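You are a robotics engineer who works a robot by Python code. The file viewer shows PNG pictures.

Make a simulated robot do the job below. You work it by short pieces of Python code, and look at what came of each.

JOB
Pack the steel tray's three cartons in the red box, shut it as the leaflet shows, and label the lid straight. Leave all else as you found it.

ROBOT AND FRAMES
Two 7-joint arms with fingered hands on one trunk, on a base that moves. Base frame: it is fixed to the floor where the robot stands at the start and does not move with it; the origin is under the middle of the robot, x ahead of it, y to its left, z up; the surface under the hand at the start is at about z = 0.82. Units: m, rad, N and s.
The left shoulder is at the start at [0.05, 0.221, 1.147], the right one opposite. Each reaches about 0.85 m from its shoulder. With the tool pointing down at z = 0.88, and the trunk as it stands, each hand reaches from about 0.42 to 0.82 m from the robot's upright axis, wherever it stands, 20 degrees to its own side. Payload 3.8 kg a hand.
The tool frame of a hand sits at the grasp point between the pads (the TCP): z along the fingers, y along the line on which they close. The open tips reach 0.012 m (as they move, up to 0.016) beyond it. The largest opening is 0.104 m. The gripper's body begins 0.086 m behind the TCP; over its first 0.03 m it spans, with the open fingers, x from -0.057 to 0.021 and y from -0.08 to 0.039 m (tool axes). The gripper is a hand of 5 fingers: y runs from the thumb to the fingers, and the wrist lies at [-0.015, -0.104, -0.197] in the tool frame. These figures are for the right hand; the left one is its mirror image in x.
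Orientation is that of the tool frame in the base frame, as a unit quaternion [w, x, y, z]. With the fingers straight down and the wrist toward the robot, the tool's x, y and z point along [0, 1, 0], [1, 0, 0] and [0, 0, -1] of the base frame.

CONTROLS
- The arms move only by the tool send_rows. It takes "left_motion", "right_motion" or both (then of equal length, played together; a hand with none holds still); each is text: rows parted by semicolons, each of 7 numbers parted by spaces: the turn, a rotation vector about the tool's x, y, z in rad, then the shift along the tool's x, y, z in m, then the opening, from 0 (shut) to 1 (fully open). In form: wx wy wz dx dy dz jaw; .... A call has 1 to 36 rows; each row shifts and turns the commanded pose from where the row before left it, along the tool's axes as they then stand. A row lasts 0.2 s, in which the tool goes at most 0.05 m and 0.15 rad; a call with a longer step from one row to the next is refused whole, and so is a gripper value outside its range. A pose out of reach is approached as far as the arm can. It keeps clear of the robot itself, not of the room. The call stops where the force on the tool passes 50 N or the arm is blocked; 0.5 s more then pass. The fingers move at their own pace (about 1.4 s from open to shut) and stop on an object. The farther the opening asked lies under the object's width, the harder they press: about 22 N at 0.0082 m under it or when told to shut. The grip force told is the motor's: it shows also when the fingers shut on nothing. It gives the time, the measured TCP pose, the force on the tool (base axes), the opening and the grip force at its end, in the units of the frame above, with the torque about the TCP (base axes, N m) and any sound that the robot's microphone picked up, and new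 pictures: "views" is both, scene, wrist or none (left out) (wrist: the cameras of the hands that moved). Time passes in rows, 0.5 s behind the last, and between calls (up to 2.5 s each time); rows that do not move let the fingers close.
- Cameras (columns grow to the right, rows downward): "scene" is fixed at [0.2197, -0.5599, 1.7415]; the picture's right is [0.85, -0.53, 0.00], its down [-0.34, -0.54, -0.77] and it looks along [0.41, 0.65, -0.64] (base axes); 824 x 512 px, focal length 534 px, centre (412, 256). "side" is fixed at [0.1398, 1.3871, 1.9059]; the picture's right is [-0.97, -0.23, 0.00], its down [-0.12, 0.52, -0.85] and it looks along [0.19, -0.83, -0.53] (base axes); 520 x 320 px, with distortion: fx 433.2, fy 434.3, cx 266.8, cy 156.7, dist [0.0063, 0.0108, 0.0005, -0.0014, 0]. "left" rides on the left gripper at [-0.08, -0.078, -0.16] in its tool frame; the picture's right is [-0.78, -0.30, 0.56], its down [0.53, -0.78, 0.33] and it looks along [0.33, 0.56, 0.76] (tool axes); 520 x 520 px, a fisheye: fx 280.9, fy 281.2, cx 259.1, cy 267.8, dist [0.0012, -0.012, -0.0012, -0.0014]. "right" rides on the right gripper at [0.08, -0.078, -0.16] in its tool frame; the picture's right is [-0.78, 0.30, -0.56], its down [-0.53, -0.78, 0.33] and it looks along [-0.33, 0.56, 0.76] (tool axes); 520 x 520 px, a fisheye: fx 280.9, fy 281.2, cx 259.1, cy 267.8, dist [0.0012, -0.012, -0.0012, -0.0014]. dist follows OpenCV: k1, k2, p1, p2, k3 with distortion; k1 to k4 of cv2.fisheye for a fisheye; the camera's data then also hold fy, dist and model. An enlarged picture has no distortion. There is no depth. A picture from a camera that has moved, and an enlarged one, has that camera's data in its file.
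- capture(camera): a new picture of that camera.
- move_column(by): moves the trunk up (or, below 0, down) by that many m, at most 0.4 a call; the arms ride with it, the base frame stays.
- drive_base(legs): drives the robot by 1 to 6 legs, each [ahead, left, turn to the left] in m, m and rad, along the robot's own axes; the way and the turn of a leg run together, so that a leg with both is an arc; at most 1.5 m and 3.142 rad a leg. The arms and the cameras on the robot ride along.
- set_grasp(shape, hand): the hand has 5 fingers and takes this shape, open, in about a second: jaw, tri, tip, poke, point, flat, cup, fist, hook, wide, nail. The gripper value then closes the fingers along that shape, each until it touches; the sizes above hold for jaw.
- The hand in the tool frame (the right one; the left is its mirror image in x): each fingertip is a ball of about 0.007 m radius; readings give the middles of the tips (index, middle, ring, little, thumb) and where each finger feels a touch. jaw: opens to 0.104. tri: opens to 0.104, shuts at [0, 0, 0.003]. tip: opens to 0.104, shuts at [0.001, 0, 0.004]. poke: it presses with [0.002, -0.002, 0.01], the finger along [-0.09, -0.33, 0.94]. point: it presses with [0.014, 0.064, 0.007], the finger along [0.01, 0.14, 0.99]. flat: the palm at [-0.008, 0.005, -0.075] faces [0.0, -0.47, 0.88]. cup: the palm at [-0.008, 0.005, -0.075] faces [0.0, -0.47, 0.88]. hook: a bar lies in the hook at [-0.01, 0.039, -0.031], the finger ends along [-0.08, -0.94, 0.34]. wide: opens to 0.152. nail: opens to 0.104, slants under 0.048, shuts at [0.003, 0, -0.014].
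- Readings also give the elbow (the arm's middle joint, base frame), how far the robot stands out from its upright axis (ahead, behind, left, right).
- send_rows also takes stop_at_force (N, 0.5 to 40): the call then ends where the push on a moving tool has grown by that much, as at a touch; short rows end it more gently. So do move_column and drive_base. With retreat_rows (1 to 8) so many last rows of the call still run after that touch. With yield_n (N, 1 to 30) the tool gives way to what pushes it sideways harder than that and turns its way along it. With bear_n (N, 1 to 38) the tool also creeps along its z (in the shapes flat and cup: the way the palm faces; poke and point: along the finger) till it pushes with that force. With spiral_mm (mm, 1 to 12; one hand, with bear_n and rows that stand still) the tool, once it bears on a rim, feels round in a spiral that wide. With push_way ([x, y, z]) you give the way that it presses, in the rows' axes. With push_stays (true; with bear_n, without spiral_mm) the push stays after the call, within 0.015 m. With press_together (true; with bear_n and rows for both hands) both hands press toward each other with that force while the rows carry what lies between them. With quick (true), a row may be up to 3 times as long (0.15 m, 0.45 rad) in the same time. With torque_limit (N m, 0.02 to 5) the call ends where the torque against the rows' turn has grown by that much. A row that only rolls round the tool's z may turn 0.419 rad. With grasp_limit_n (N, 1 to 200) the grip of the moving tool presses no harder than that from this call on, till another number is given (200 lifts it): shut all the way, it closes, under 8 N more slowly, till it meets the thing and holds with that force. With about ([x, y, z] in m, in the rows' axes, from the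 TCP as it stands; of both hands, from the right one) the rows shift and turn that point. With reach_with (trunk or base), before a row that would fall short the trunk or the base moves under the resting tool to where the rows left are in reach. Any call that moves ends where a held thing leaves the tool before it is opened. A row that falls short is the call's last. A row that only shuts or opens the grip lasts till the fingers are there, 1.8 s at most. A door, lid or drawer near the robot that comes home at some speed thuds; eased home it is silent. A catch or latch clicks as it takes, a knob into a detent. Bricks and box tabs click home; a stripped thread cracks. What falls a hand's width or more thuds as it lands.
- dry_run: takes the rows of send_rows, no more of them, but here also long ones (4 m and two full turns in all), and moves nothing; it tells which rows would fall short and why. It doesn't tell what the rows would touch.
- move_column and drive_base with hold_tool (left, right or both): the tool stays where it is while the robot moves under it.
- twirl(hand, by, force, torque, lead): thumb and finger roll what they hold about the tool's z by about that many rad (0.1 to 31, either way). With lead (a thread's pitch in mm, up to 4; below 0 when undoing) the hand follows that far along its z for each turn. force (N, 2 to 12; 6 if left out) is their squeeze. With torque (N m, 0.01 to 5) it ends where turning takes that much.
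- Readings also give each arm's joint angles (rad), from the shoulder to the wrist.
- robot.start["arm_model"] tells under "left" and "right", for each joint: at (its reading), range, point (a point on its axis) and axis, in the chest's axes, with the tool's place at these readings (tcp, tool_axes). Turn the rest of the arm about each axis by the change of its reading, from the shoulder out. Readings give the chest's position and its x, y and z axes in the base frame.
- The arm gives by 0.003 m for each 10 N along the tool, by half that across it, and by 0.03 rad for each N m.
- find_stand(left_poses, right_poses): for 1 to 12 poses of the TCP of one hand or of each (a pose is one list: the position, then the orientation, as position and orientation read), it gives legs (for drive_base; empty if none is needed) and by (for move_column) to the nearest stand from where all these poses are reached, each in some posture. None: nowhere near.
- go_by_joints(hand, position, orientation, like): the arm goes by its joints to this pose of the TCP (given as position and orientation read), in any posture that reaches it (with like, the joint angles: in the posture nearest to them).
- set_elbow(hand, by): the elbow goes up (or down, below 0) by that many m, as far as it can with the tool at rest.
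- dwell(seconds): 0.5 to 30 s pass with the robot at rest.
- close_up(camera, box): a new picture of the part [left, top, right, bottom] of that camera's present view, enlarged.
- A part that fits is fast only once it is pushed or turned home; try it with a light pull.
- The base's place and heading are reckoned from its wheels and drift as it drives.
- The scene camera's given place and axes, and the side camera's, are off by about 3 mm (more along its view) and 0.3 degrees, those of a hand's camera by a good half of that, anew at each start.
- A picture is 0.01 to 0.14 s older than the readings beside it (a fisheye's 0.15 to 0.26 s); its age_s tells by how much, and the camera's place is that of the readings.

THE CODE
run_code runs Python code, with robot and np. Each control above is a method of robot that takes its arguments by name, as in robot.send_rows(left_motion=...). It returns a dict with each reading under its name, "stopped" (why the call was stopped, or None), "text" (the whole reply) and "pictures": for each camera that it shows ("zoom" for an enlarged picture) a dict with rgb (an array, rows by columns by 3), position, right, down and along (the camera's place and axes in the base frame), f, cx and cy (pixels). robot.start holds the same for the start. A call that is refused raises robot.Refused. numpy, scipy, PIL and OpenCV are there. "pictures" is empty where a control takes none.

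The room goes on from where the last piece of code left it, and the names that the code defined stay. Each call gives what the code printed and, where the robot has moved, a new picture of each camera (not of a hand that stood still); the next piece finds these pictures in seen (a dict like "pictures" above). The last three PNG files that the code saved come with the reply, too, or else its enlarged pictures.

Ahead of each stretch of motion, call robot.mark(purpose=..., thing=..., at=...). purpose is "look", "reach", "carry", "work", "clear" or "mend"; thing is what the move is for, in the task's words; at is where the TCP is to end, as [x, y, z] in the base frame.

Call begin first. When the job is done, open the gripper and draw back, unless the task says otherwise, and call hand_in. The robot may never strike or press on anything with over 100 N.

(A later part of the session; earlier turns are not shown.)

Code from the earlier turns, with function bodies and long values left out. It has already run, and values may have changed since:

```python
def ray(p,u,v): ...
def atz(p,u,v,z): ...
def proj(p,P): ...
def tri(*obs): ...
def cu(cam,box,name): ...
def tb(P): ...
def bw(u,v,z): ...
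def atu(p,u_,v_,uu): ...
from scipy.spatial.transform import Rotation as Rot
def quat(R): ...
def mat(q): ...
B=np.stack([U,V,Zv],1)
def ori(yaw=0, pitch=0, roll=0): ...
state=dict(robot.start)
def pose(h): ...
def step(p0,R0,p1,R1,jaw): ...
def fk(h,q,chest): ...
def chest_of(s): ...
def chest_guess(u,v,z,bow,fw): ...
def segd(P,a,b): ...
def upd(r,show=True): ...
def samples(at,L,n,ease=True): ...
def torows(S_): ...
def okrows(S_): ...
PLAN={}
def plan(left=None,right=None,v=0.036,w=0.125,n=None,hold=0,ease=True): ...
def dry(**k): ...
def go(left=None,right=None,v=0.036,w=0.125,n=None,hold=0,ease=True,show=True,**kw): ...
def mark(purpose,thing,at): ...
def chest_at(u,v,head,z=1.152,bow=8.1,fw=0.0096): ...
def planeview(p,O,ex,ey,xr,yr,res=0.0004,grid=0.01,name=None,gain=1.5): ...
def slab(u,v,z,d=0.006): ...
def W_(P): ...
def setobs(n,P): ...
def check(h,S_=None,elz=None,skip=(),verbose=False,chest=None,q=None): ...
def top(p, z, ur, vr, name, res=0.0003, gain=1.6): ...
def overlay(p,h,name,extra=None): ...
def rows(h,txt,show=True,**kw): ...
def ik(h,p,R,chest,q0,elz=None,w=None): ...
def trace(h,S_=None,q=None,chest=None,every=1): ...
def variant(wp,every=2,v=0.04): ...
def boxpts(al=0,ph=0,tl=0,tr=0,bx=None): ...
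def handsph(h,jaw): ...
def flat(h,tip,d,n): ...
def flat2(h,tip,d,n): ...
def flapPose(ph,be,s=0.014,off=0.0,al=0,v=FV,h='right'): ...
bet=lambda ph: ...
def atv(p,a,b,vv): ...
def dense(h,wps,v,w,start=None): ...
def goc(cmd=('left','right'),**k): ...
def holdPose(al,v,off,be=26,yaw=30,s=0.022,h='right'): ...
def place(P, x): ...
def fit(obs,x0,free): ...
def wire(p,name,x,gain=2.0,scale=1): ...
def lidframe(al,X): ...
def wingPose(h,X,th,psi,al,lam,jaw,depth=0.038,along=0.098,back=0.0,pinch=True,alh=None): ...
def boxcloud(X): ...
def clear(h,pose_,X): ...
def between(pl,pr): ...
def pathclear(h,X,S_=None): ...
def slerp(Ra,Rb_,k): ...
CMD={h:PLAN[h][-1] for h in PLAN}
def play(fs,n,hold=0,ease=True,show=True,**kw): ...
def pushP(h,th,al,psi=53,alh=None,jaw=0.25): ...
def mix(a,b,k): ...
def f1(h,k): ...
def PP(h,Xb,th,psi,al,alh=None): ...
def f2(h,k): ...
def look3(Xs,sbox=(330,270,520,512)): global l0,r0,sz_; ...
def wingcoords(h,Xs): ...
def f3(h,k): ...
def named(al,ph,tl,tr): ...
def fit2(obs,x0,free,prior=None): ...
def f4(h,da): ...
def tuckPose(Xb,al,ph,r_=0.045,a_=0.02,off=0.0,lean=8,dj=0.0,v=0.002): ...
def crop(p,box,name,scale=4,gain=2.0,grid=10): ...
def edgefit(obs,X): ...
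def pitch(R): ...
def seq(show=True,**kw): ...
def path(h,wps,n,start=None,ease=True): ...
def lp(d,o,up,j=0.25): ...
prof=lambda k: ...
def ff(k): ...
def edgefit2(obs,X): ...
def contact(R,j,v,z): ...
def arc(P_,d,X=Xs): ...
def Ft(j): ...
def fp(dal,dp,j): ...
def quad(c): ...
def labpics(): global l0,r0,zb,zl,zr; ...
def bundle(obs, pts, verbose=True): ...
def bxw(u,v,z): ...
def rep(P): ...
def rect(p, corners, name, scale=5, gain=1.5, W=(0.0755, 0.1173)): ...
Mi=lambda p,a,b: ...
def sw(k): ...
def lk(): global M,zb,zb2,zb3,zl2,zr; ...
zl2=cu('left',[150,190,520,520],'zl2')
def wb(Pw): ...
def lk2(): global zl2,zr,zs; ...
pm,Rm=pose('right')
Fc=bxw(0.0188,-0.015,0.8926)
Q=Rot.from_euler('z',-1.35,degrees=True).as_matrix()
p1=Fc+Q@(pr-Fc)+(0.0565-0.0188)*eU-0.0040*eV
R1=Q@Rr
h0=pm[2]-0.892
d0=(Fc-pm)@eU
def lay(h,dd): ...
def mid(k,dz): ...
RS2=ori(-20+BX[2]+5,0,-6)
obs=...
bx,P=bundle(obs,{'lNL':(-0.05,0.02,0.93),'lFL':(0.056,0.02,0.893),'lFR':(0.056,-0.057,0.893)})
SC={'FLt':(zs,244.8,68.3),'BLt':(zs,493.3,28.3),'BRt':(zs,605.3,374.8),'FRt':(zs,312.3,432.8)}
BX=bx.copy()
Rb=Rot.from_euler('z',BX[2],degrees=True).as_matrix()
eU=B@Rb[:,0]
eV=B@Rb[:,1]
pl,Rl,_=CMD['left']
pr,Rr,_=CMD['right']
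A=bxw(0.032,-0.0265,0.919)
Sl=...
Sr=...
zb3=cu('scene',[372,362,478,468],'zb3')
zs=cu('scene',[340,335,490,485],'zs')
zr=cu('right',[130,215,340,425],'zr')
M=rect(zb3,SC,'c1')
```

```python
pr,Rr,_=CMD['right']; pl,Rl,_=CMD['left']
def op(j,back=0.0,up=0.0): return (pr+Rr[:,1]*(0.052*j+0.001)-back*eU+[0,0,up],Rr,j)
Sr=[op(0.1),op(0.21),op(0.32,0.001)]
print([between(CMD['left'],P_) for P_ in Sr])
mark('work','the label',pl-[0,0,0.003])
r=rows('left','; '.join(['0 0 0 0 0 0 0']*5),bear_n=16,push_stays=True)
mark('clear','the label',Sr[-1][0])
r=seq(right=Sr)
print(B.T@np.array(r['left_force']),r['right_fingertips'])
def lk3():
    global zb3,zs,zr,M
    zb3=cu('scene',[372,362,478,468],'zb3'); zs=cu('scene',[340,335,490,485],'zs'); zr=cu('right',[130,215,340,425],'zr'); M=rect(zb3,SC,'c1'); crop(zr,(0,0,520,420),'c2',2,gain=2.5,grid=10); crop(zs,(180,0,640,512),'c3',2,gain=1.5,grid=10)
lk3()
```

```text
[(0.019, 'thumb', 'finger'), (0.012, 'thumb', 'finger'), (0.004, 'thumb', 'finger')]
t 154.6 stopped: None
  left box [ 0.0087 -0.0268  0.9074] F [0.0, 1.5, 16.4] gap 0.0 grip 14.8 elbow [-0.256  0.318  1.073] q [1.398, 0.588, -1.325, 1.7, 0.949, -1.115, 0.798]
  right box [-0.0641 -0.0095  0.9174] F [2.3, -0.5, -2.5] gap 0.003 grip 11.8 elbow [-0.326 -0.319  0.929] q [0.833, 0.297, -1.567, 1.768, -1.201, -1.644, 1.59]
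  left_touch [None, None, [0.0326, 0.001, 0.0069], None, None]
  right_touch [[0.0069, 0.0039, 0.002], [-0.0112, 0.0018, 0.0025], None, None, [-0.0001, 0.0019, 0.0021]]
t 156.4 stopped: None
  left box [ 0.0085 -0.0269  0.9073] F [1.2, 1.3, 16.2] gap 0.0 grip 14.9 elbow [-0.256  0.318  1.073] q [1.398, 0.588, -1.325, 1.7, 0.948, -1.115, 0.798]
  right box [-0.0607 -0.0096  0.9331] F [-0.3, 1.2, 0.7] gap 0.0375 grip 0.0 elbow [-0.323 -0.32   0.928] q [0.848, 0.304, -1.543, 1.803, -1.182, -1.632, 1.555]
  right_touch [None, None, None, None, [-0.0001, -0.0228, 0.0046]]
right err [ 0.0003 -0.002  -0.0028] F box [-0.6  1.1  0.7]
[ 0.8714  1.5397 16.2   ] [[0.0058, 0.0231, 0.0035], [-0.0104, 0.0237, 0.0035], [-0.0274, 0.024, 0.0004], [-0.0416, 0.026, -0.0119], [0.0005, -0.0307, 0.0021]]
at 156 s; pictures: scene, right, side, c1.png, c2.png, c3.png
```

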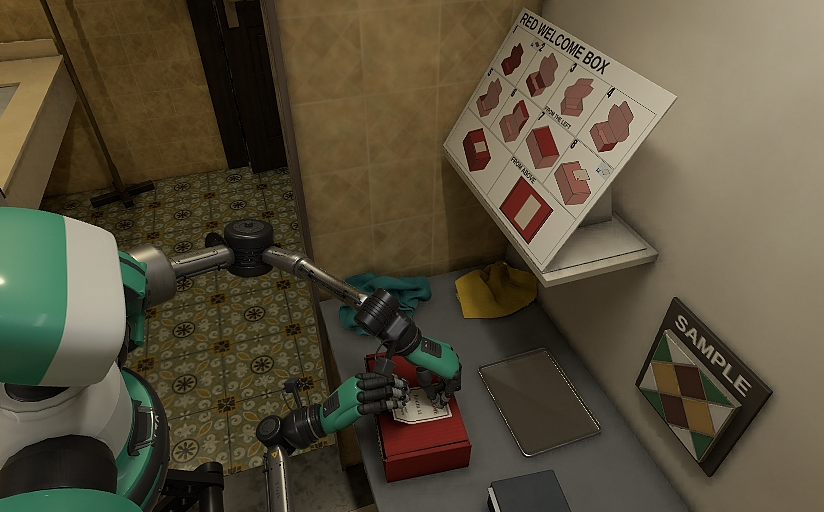

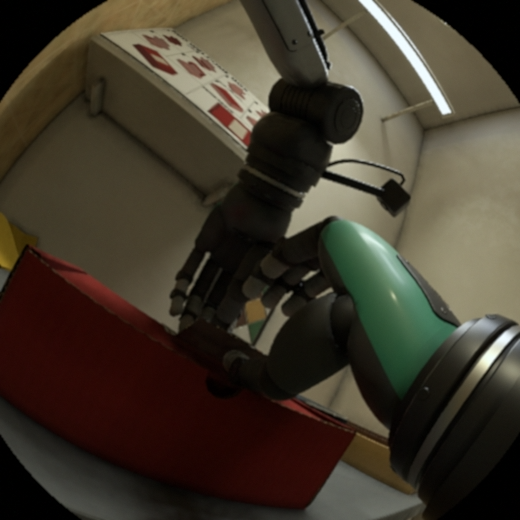

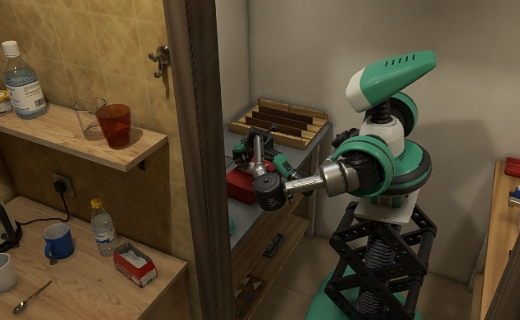

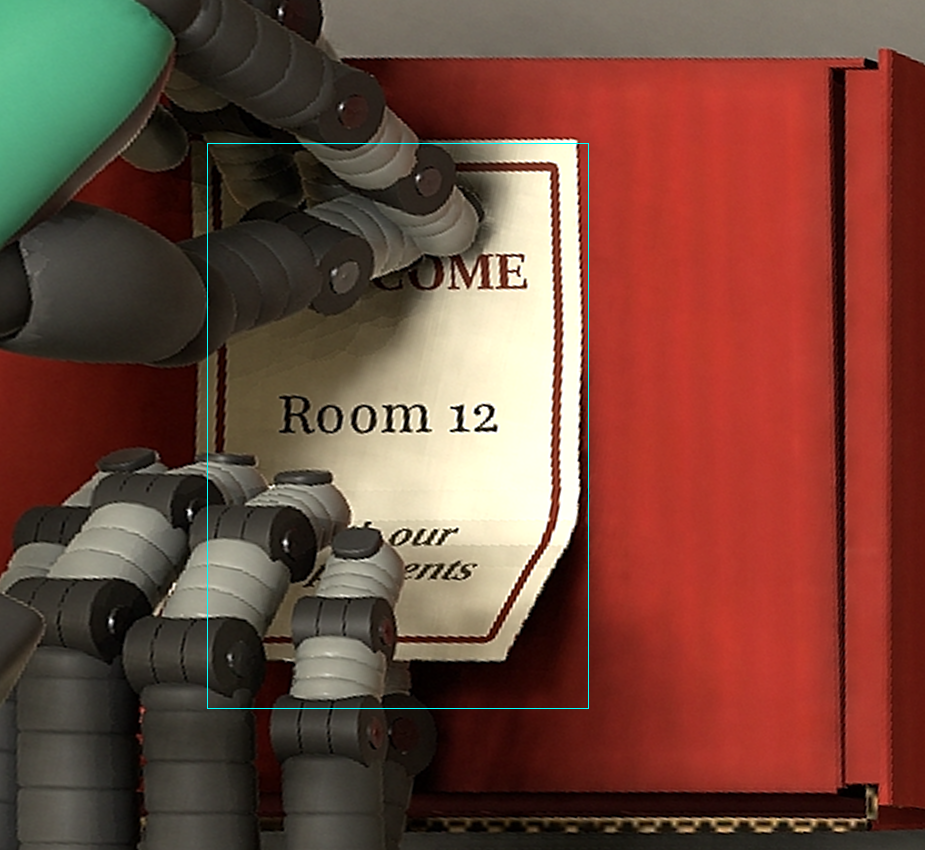

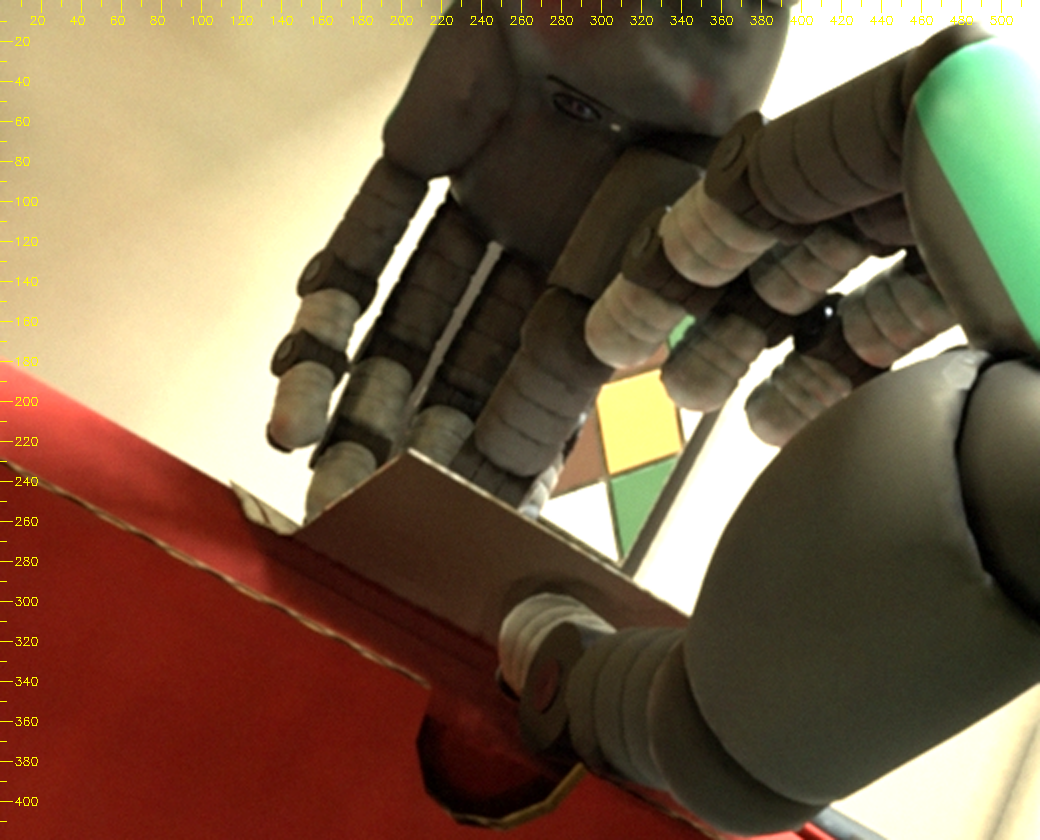

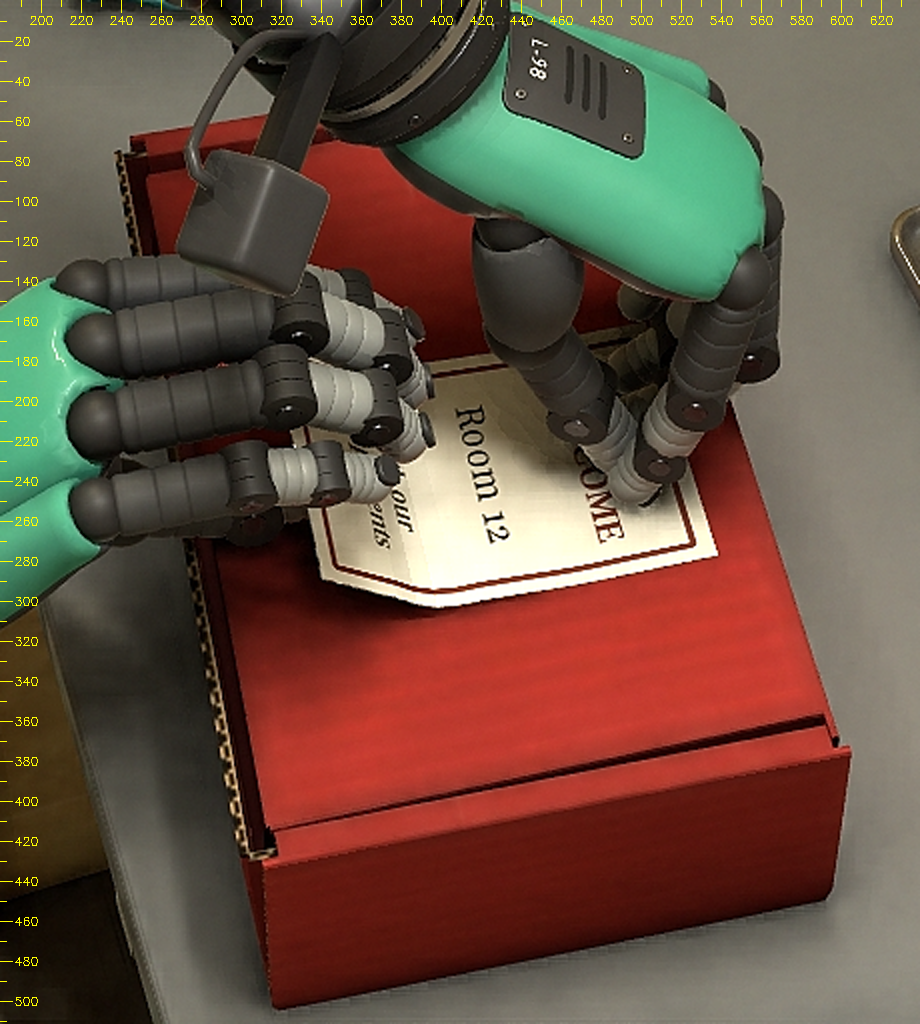

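```python
pr,Rr,jr=CMD['right']; p,R=pose('right'); print('thumb',wb(p+R@np.array(state['right_fingertips'][4])))
Sr=[(pr-b*eU+[0,0,u_],Rr,jr) for b,u_ in ((0.004,0.0005),(0.008,0.001),(0.013,0.001),(0.018,0.0015),(0.024,0.002))]
mark('clear','the label',Sr[-1][0])
r=seq(right=Sr,stop_at_force=6)
print(B.T@np.array(r['left_force']),r['right_fingertips']); p,R=pose('right'); print('thumb',wb(p+R@np.array(state['right_fingertips'][4])))
lk3()
```

```text
thumb [-0.0434 -0.0197  0.9033]
t 157.6 stopped: stopped in row 3 (right hand): the force on the tool changed by as much as was asked; the commanded pose now lies on the row's line, as far along as the tool got
  left box [ 0.0083 -0.0271  0.9072] F [-1.1, 1.2, 15.5] gap 0.0 grip 15.1 elbow [-0.256  0.318  1.073] q [1.398, 0.588, -1.325, 1.7, 0.949, -1.115, 0.799]
  right box [-0.0636 -0.0101  0.9335] F [1.5, 0.0, -2.3] gap 0.0325 grip 0.1 elbow [-0.323 -0.32   0.928] q [0.838, 0.304, -1.543, 1.81, -1.194, -1.635, 1.55]
  right_touch [None, None, None, None, [-0.0006, -0.0174, 0.0059]]
right err [ 0.0213 -0.0055 -0.0044] F box [ 1.5  0.3 -2.3]
[-1.345   0.9171 15.5   ] [[0.0058, 0.0231, 0.0035], [-0.0104, 0.0237, 0.0035], [-0.0274, 0.024, 0.0004], [-0.0416, 0.026, -0.0119], [-0.0009, -0.0243, 0.0034]]
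thumb [-0.0429 -0.0217  0.9094]
at 158 s; pictures: scene, right, side, c1.png, c2.png, c3.png
```

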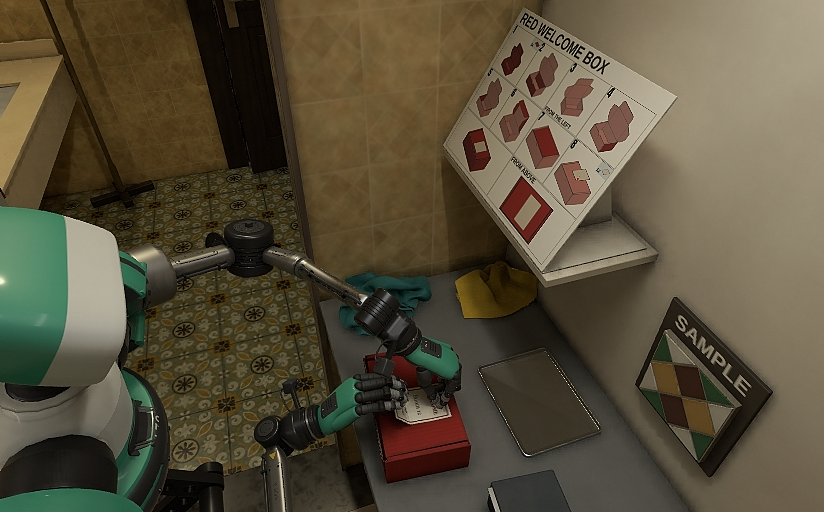

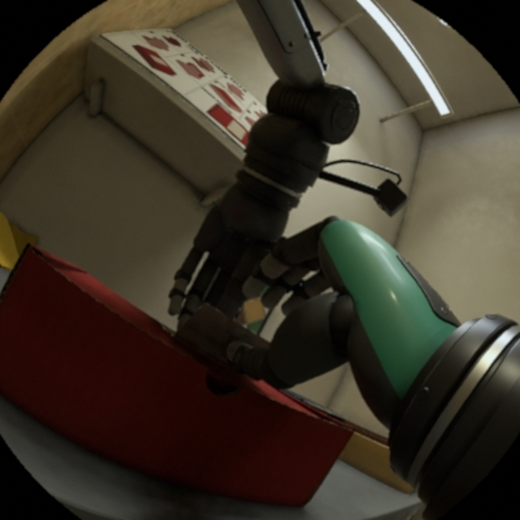

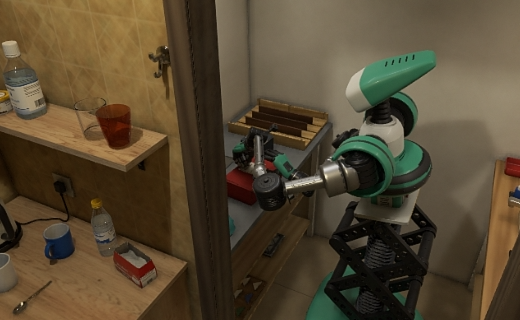

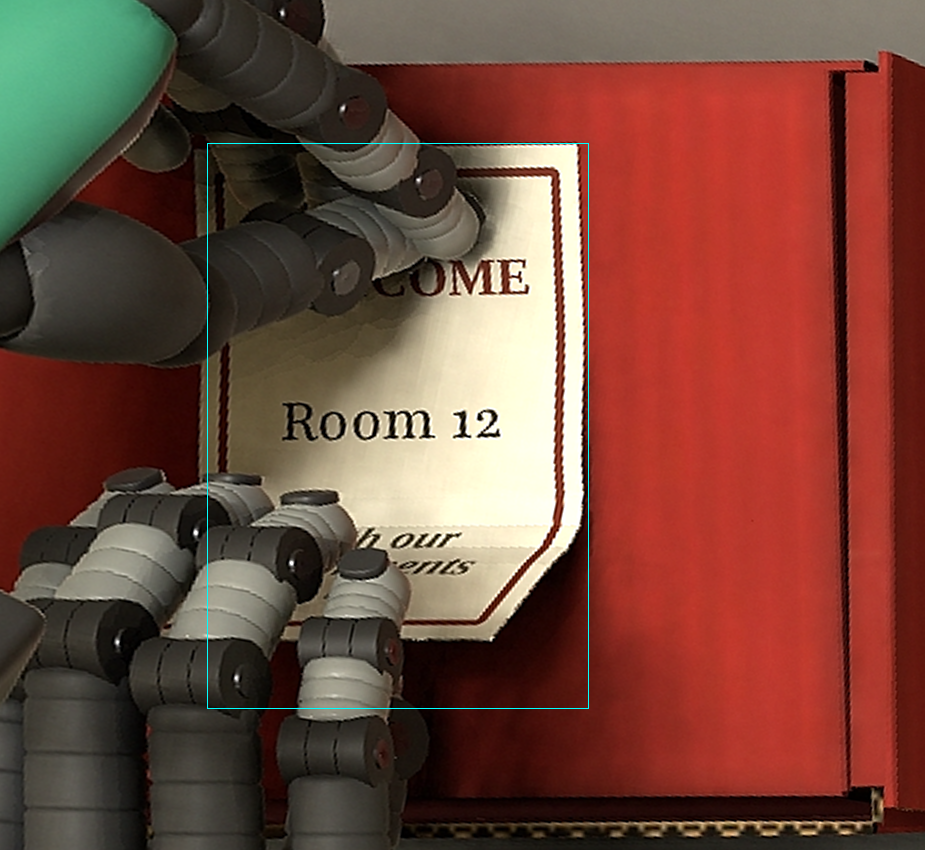

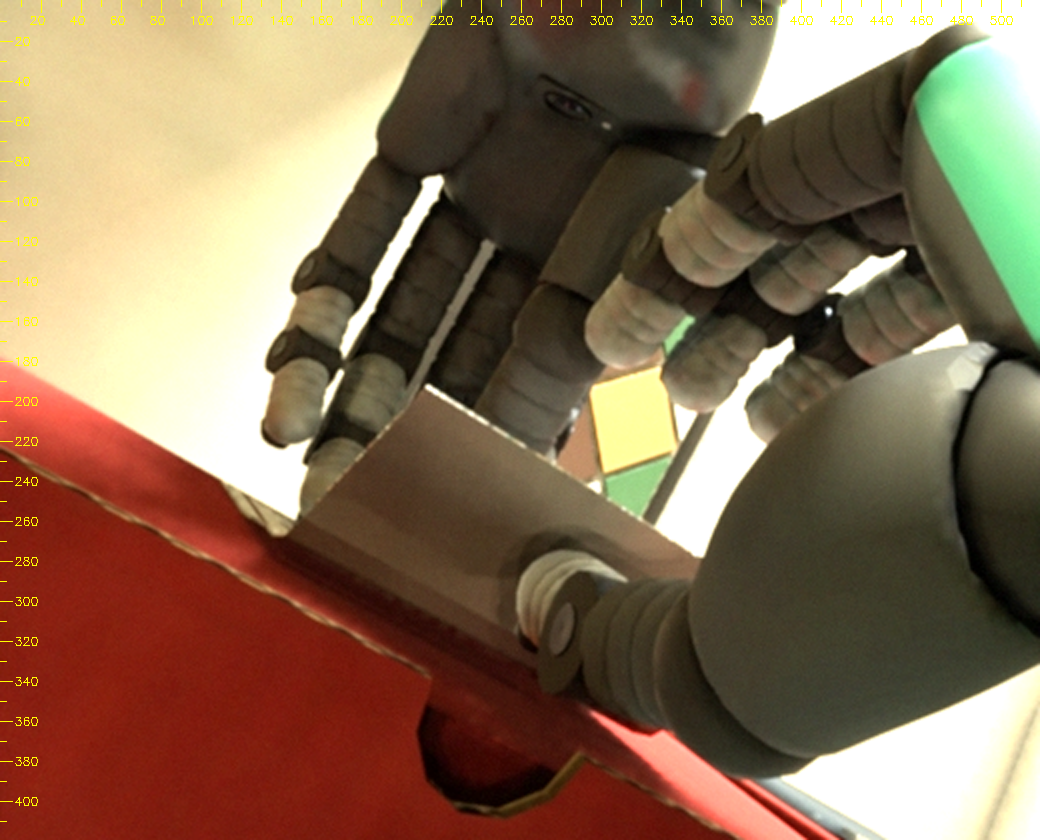

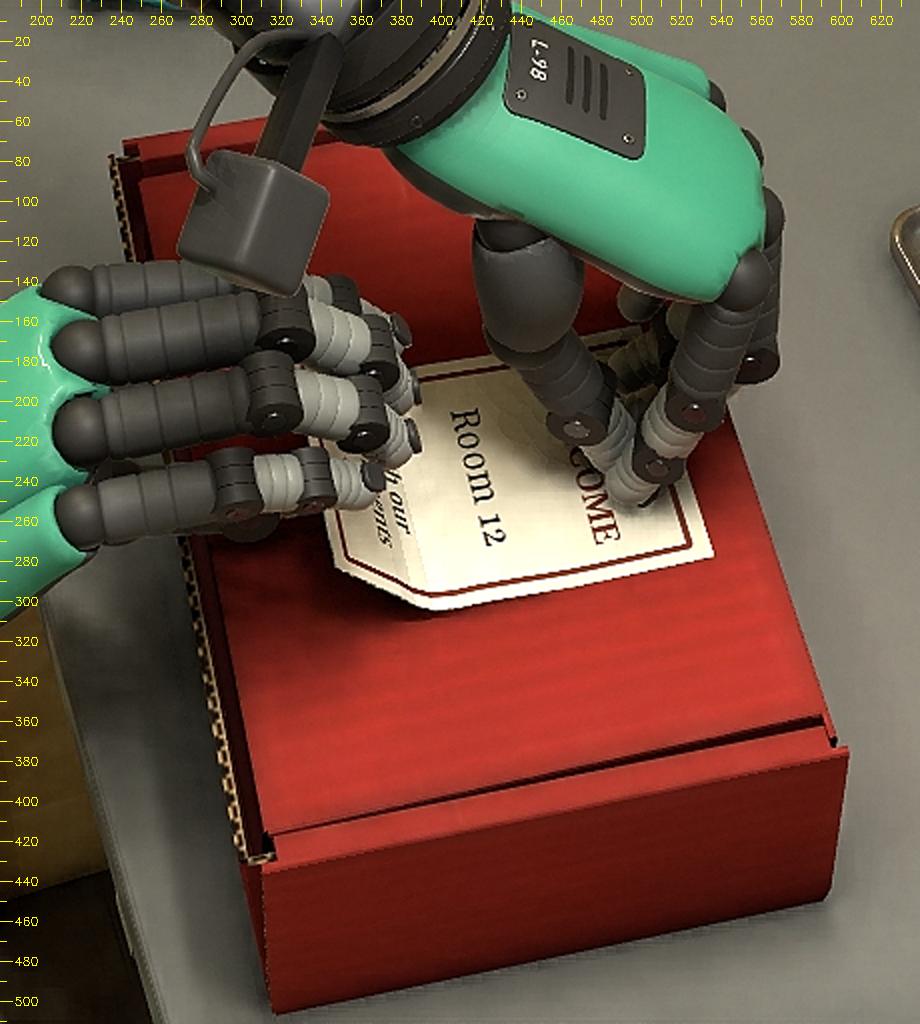

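```python
p,R=pose('right'); pr,Rr,jr=CMD['right']
# commanded pose after the stop: on the row's line, as far as the tool got
p0=PLAN['right'][0][0]; d=PLAN['right'][2][0]-p0; d/=np.linalg.norm(d); pr=p0+d*((p-p0)@d); CMD['right']=(pr,Rr,jr); print(tb(pr))
mark('work','the label',CMD['left'][0])
r=rows('left','; '.join(['0 0 0 0 0 0 0']*4),bear_n=26,push_stays=True,show=False); print(B.T@np.array(r['left_force']),tb(r['left_position']))
Sr=[(pr-b*eU+[0,0,u_],Rr,jr) for b,u_ in ((0.004,-0.003),(0.008,-0.004),(0.013,-0.004),(0.018,-0.003),(0.023,-0.002),(0.028,-0.001),(0.033,0.0))]
mark('clear','the label',Sr[-1][0])
r=seq(right=Sr,stop_at_force=14)
print(B.T@np.array(r['left_force']),r['right_fingertips']); p,R=pose('right'); print('thumb',wb(p+R@np.array(state['right_fingertips'][4])))
lk3()
```

```text
[-0.0629 -0.0073  0.9361]
[-1.3209  2.5662 24.4   ] [ 0.0086 -0.0273  0.907 ]
t 161.2 stopped: None
  left box [ 0.0086 -0.0274  0.907 ] F [0.1, 2.3, 24.2] gap 0.0 grip 14.8 elbow [-0.258  0.316  1.072] q [1.393, 0.588, -1.325, 1.7, 0.941, -1.108, 0.801]
  right box [-0.0976 -0.0031  0.9339] F [-0.1, -0.1, -0.6] gap 0.031 grip 0.0 elbow [-0.333 -0.32   0.92 ] q [0.796, 0.297, -1.576, 1.871, -1.248, -1.689, 1.496]
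  left_touch [None, None, [0.0328, 0.0009, 0.0082], None, None]
right err [-0.0019  0.0002 -0.0022] F box [-0.1 -0.1 -0.6]
[-0.4278  2.2621 24.2   ] [[0.0058, 0.0231, 0.0035], [-0.0104, 0.0237, 0.0035], [-0.0274, 0.024, 0.0004], [-0.0416, 0.026, -0.0119], [0.0001, -0.0257, 0.0036]]
thumb [-0.0778 -0.0181  0.9084]
at 161 s; pictures: scene, right, side, c1.png, c2.png, c3.png
```

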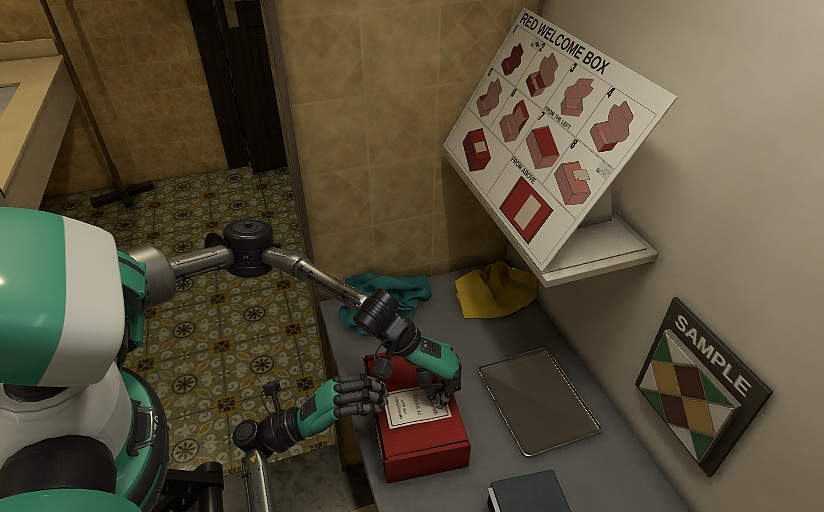

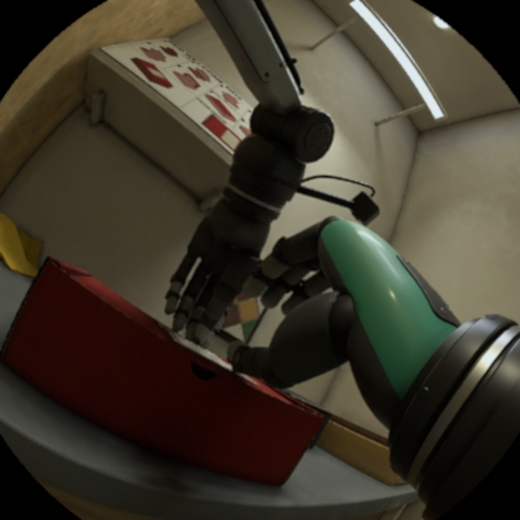

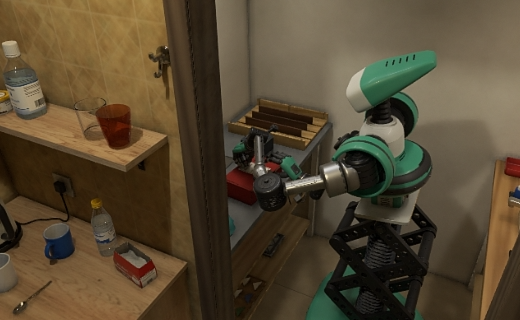

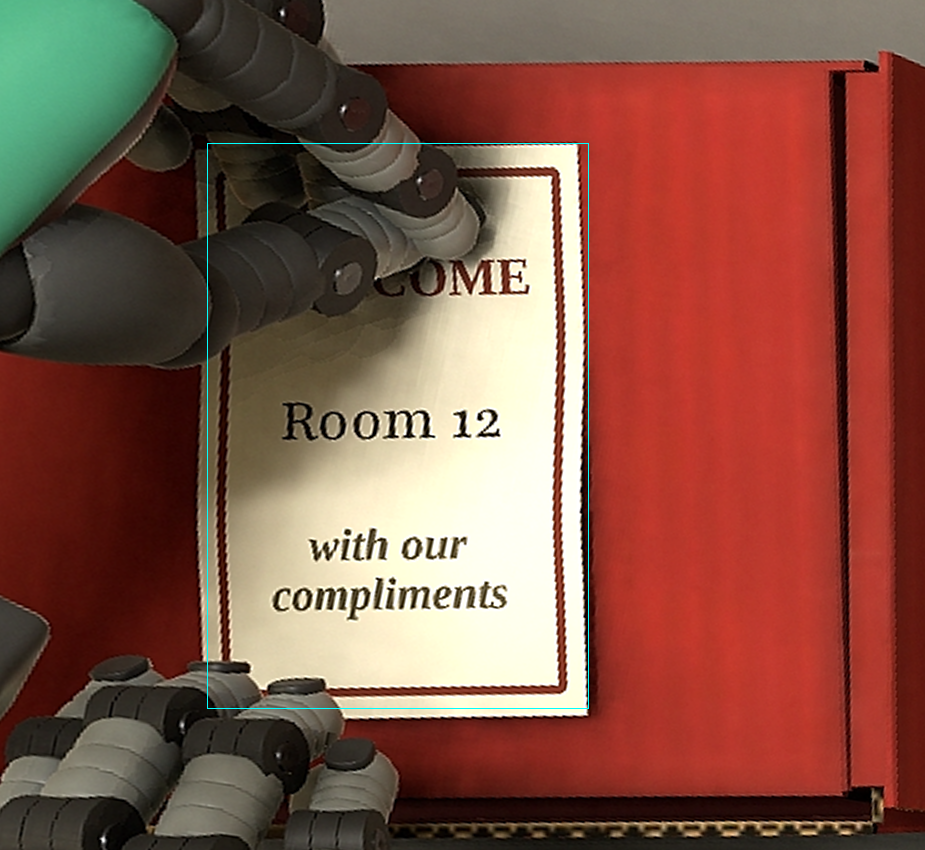

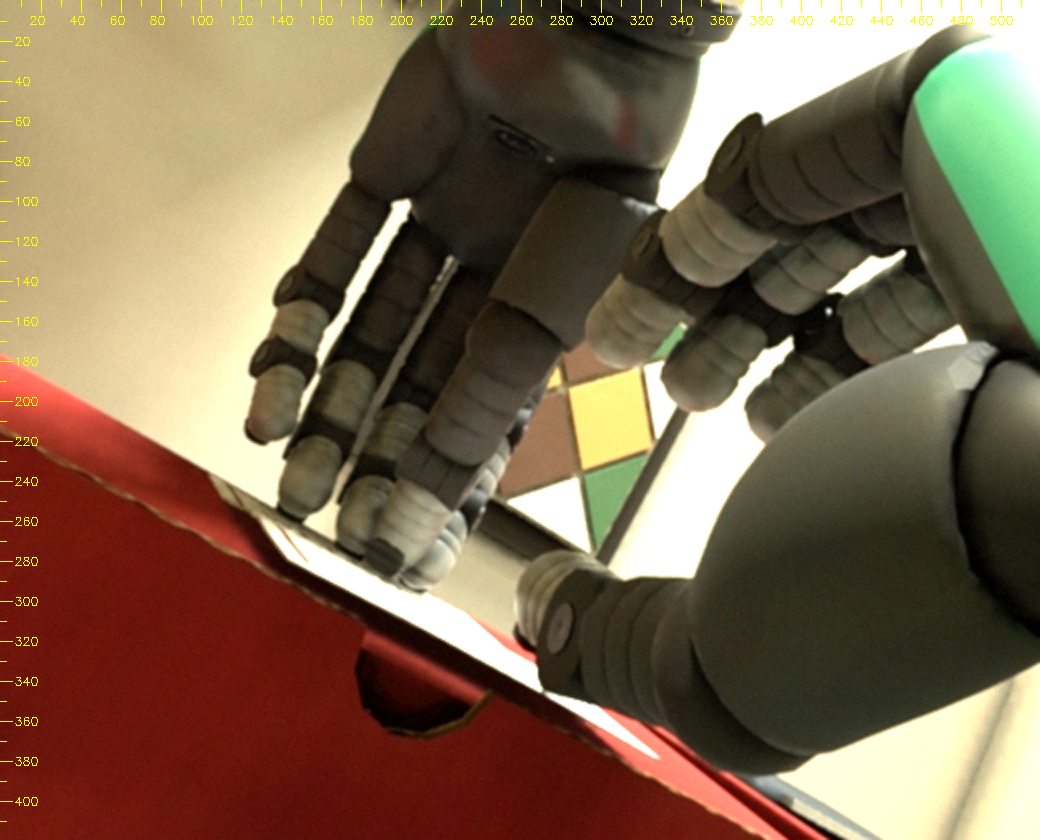

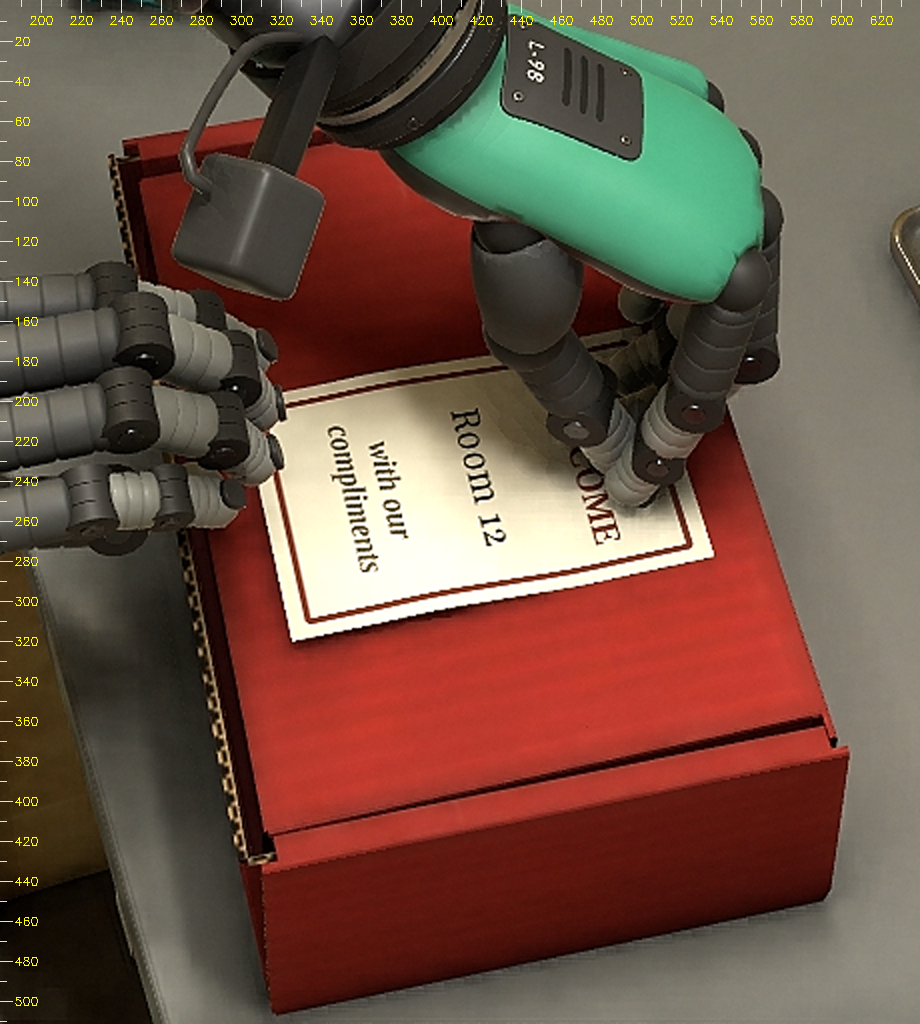

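```python
pr,Rr,jr=CMD['right']; print(wb(pr))
Xs=np.array([BX[0]-0.001,BX[1],BX[2],0,90.5,90,90,90]); Xw=Xs.copy(); Xw[0]-=0.0065
Sr=[(bxw(-0.086,-0.019,0.935),Rr,0.26),(bxw(-0.102,-0.02,0.926),Rr,0.19),(bxw(-0.11,-0.021,0.907),Rr,0.13),(bxw(-0.11,-0.022,0.885),Rr,0.13),(bxw(-0.106,-0.022,0.873),Rr,0.13),(bxw(-0.101,-0.022,0.871),Rr,0.13)]
for P_ in Sr: print(clear('right',P_,Xw))
check('right',Sr,skip=('lid','walls'))
mark('reach','the front wall of the red box',Sr[-1][0])
r=seq(right=Sr)
assert np.linalg.norm(r['right_force'])<3
pr=CMD['right'][0]
Sr=[(pr+d*eU,Rr,0.13) for d in (0.005,0.01,0.015,0.02)]
mark('mend','the front wall of the red box',pr+0.009*eU)
r=seq(right=Sr,stop_at_force=9)
print(wb(r['right_position']),B.T@np.array(r['left_force']))
lk3()
```

```text
[-0.0714 -0.0173  0.9361]
{'lid': (0.018, 'thumb'), 'flap': (0.015, 'thumb'), 'walls': (0.011, 'thumb')}
{'flap': (0.021, 'thumb'), 'walls': (0.017, 'thumb')}
{'flap': (0.024, 'thumb'), 'walls': (0.021, 'thumb')}
{'lid': (0.019, 'finger'), 'flap': (0.014, 'finger'), 'walls': (0.011, 'finger')}
{'lid': (0.016, 'finger'), 'flap': (0.01, 'finger'), 'walls': (0.007, 'finger')}
{'lid': (0.012, 'finger'), 'flap': (0.005, 'finger'), 'walls': (0.002, 'finger')}
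right {} ikerr 0.0 elbow end [-0.358 -0.312  0.904] min z 0.903 q [ 0.71  0.27 -1.66  1.73 -1.33 -1.74  1.63]
t 162.9 stopped: None
  left box [ 0.0075 -0.0274  0.906 ] F [0.4, 2.1, 26.2] gap 0.0 grip 15.7 elbow [-0.258  0.316  1.072] q [1.391, 0.588, -1.325, 1.698, 0.939, -1.107, 0.801]
  right box [-0.1288 -0.0065  0.8691] F [-0.6, -1.1, 0.6] gap 0.0145 grip 0.1 elbow [-0.373 -0.315  0.894] q [0.639, 0.284, -1.597, 1.738, -1.396, -1.689, 1.62]
  left_touch [None, None, [0.0318, 0.0006, 0.0071], None, None]
right err [-0.0032 -0.0023 -0.0019] F box [-0.3 -1.2  0.6]
t 164.2 stopped: stopped in row 4 (right hand): the force on the tool changed by as much as was asked; the commanded pose now lies on the row's line, as far along as the tool got
  left box [ 0.0074 -0.0274  0.906 ] F [1.8, 2.4, 25.3] gap 0.0 grip 14.9 elbow [-0.258  0.316  1.072] q [1.391, 0.588, -1.325, 1.698, 0.937, -1.107, 0.801]
  right box [-0.1205 -0.0064  0.8715] F [-3.6, 1.6, -0.3] gap 0.0125 grip 0.0 elbow [-0.369 -0.316  0.895] q [0.644, 0.284, -1.581, 1.73, -1.388, -1.67, 1.625]
  right_touch [[0.0094, 0.0132, 0.0118], None, None, None, None]
right err [-0.0147  0.0003  0.0005] F box [-3.9  0.7 -0.3]
[-0.0957 -0.0235  0.8715] [ 1.2044  2.7476 25.3   ]
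at 164 s; pictures: scene, right, side, c1.png, c2.png, c3.png
```

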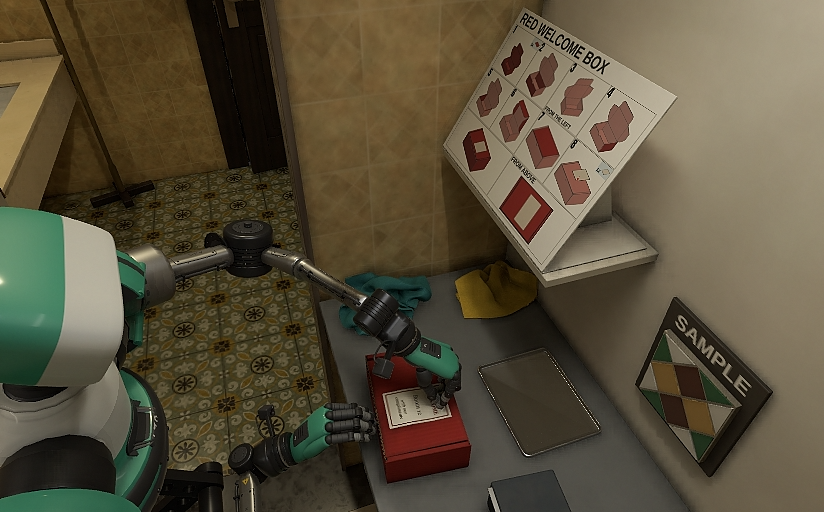

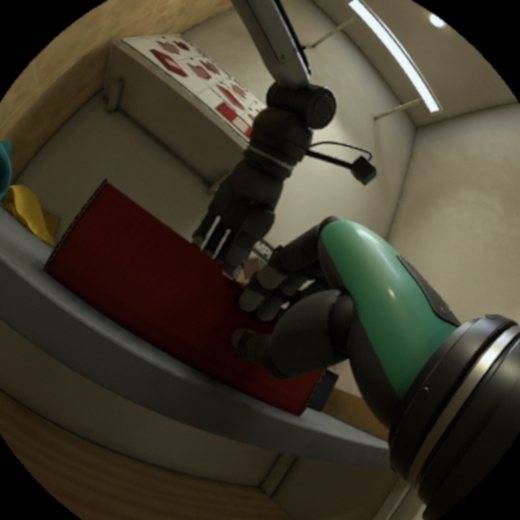

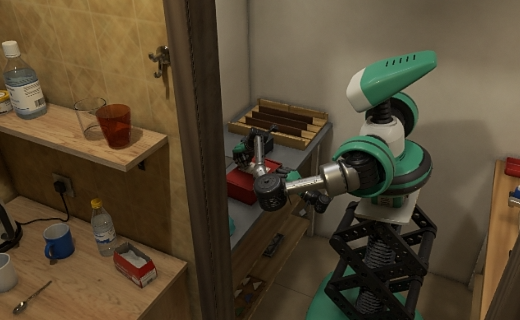

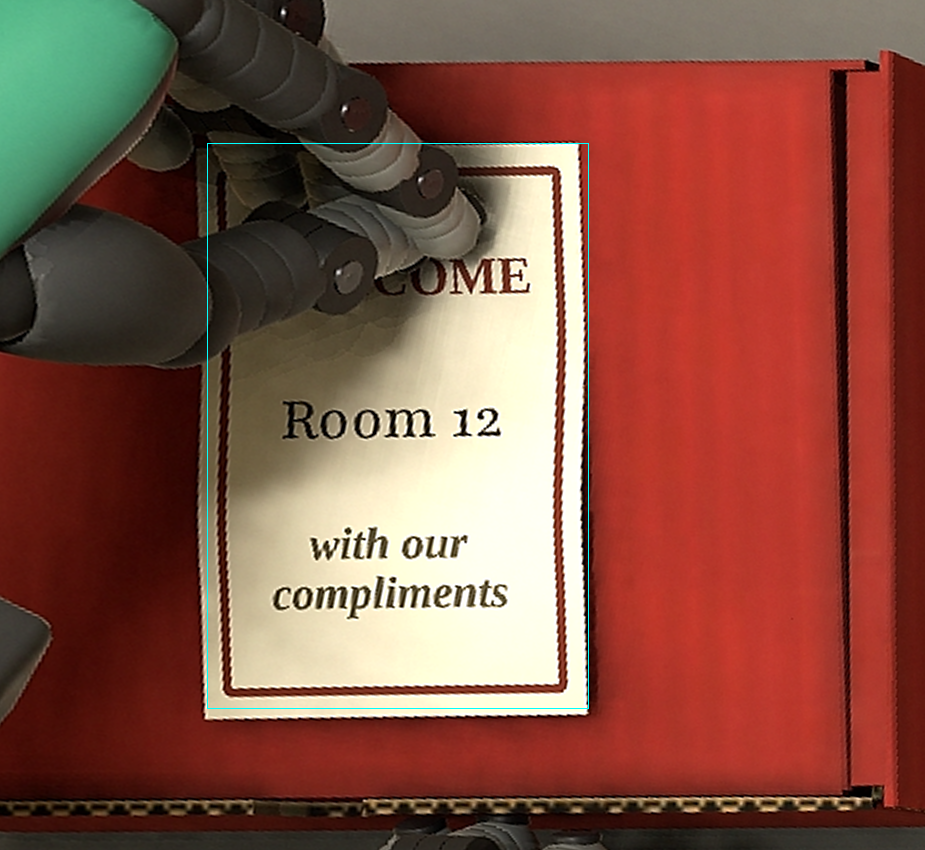

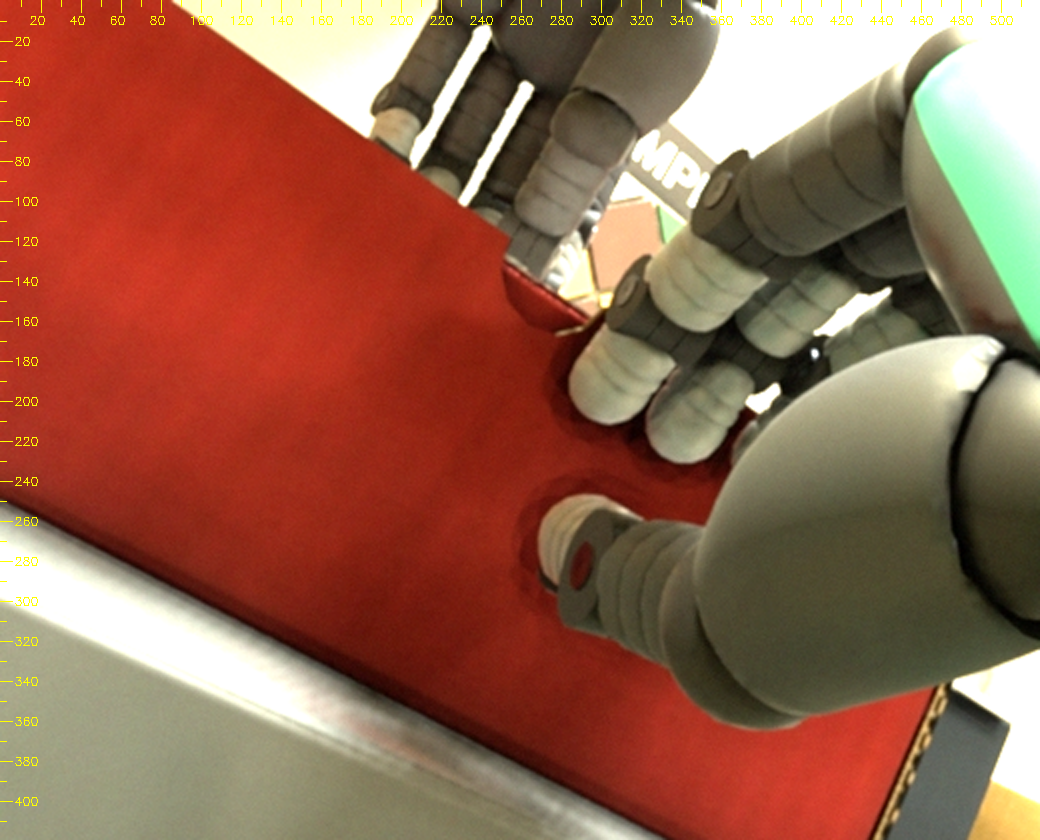

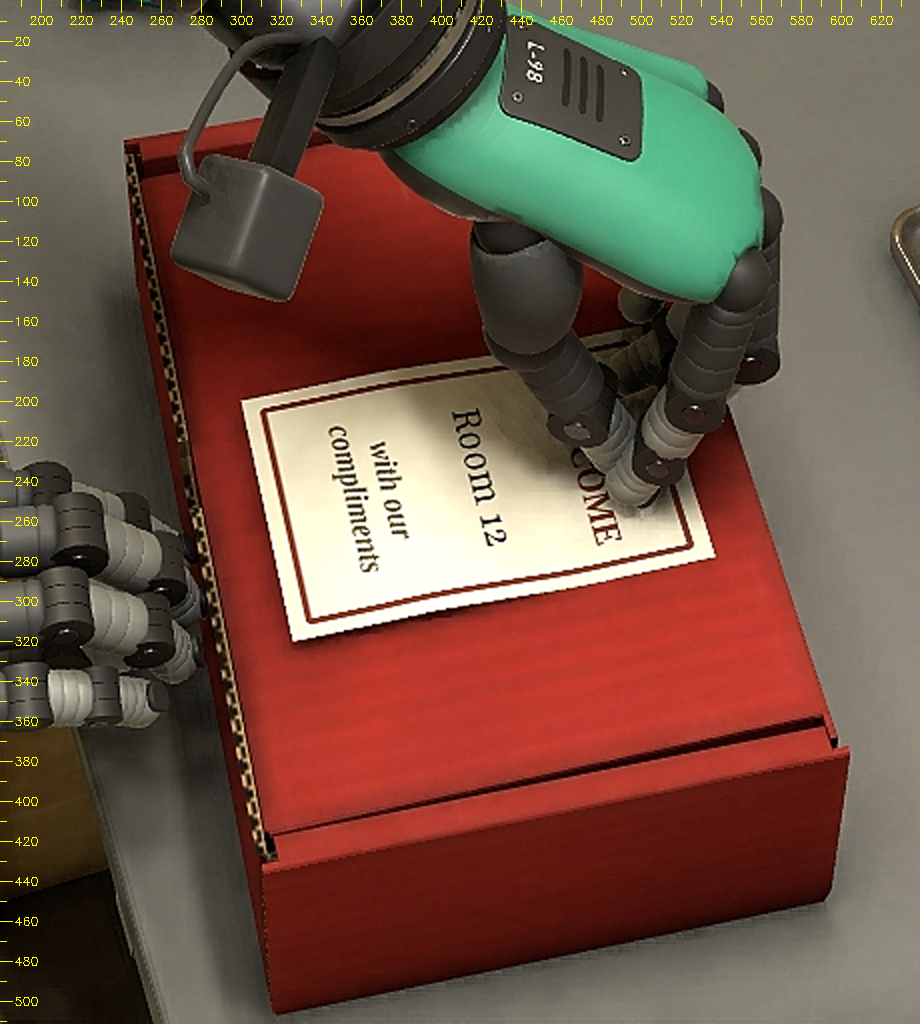

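```python
p,R=pose('right'); pr=PLAN['right'][0][0]; pr=pr+eU*((p-pr)@eU); CMD['right']=(pr,Rr,0.13)
pl,Rl=pose('left'); print(wb(pl)); Rl=CMD['left'][1]
END=bxw(-0.052,-0.027,0.903); print(between((END,Rl,0),(p,R,0.13))); check('left',[(END,Rl,0)],skip=('lid','walls'))
L=(pl-END)@eU; sp=np.array([0,0,0.5,1,1,1,1,1,1,1,0.5,0]); sp=sp/sp.sum()*L
d=Rl.T@(-eU); txt='; '.join('0 0 0 %.5f %.5f %.5f 0'%tuple(d*s_) for s_ in sp)
mark('work','the label',END)
r=rows('left',txt,bear_n=10)
print(wb(r['left_position']),B.T@np.array(r['left_force']),B.T@np.array(r['right_force']))
lk3()
```

```text
[ 0.0339 -0.0285  0.906 ]
(0.017, 'thumb', 'finger')
left {} ikerr 0.0 elbow end [-0.289  0.359  1.071] min z 1.071 q [ 1.34  0.75 -1.34  2.05  0.88 -1.19  0.97]
t 167.0 stopped: None
  left box [-0.0759 -0.0175  0.9046] F [2.7, 0.9, 8.9] gap 0.0 grip 14.8 elbow [-0.283  0.356  1.068] q [1.325, 0.745, -1.316, 2.058, 0.85, -1.215, 0.981]
  right box [-0.1194 -0.0062  0.8689] F [-4.8, 1.5, -1.7] gap 0.013 grip 0.1 elbow [-0.374 -0.313  0.893] q [0.642, 0.279, -1.581, 1.723, -1.391, -1.676, 1.625]
  right_touch [[0.0101, 0.0144, 0.0119], None, None, None, None]
[-0.05   -0.029   0.9046] [2.4231 1.4928 8.9   ] [-5.0157  0.3643 -1.7   ]
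at 167 s; pictures: scene, left, side, c1.png, c2.png, c3.png
```

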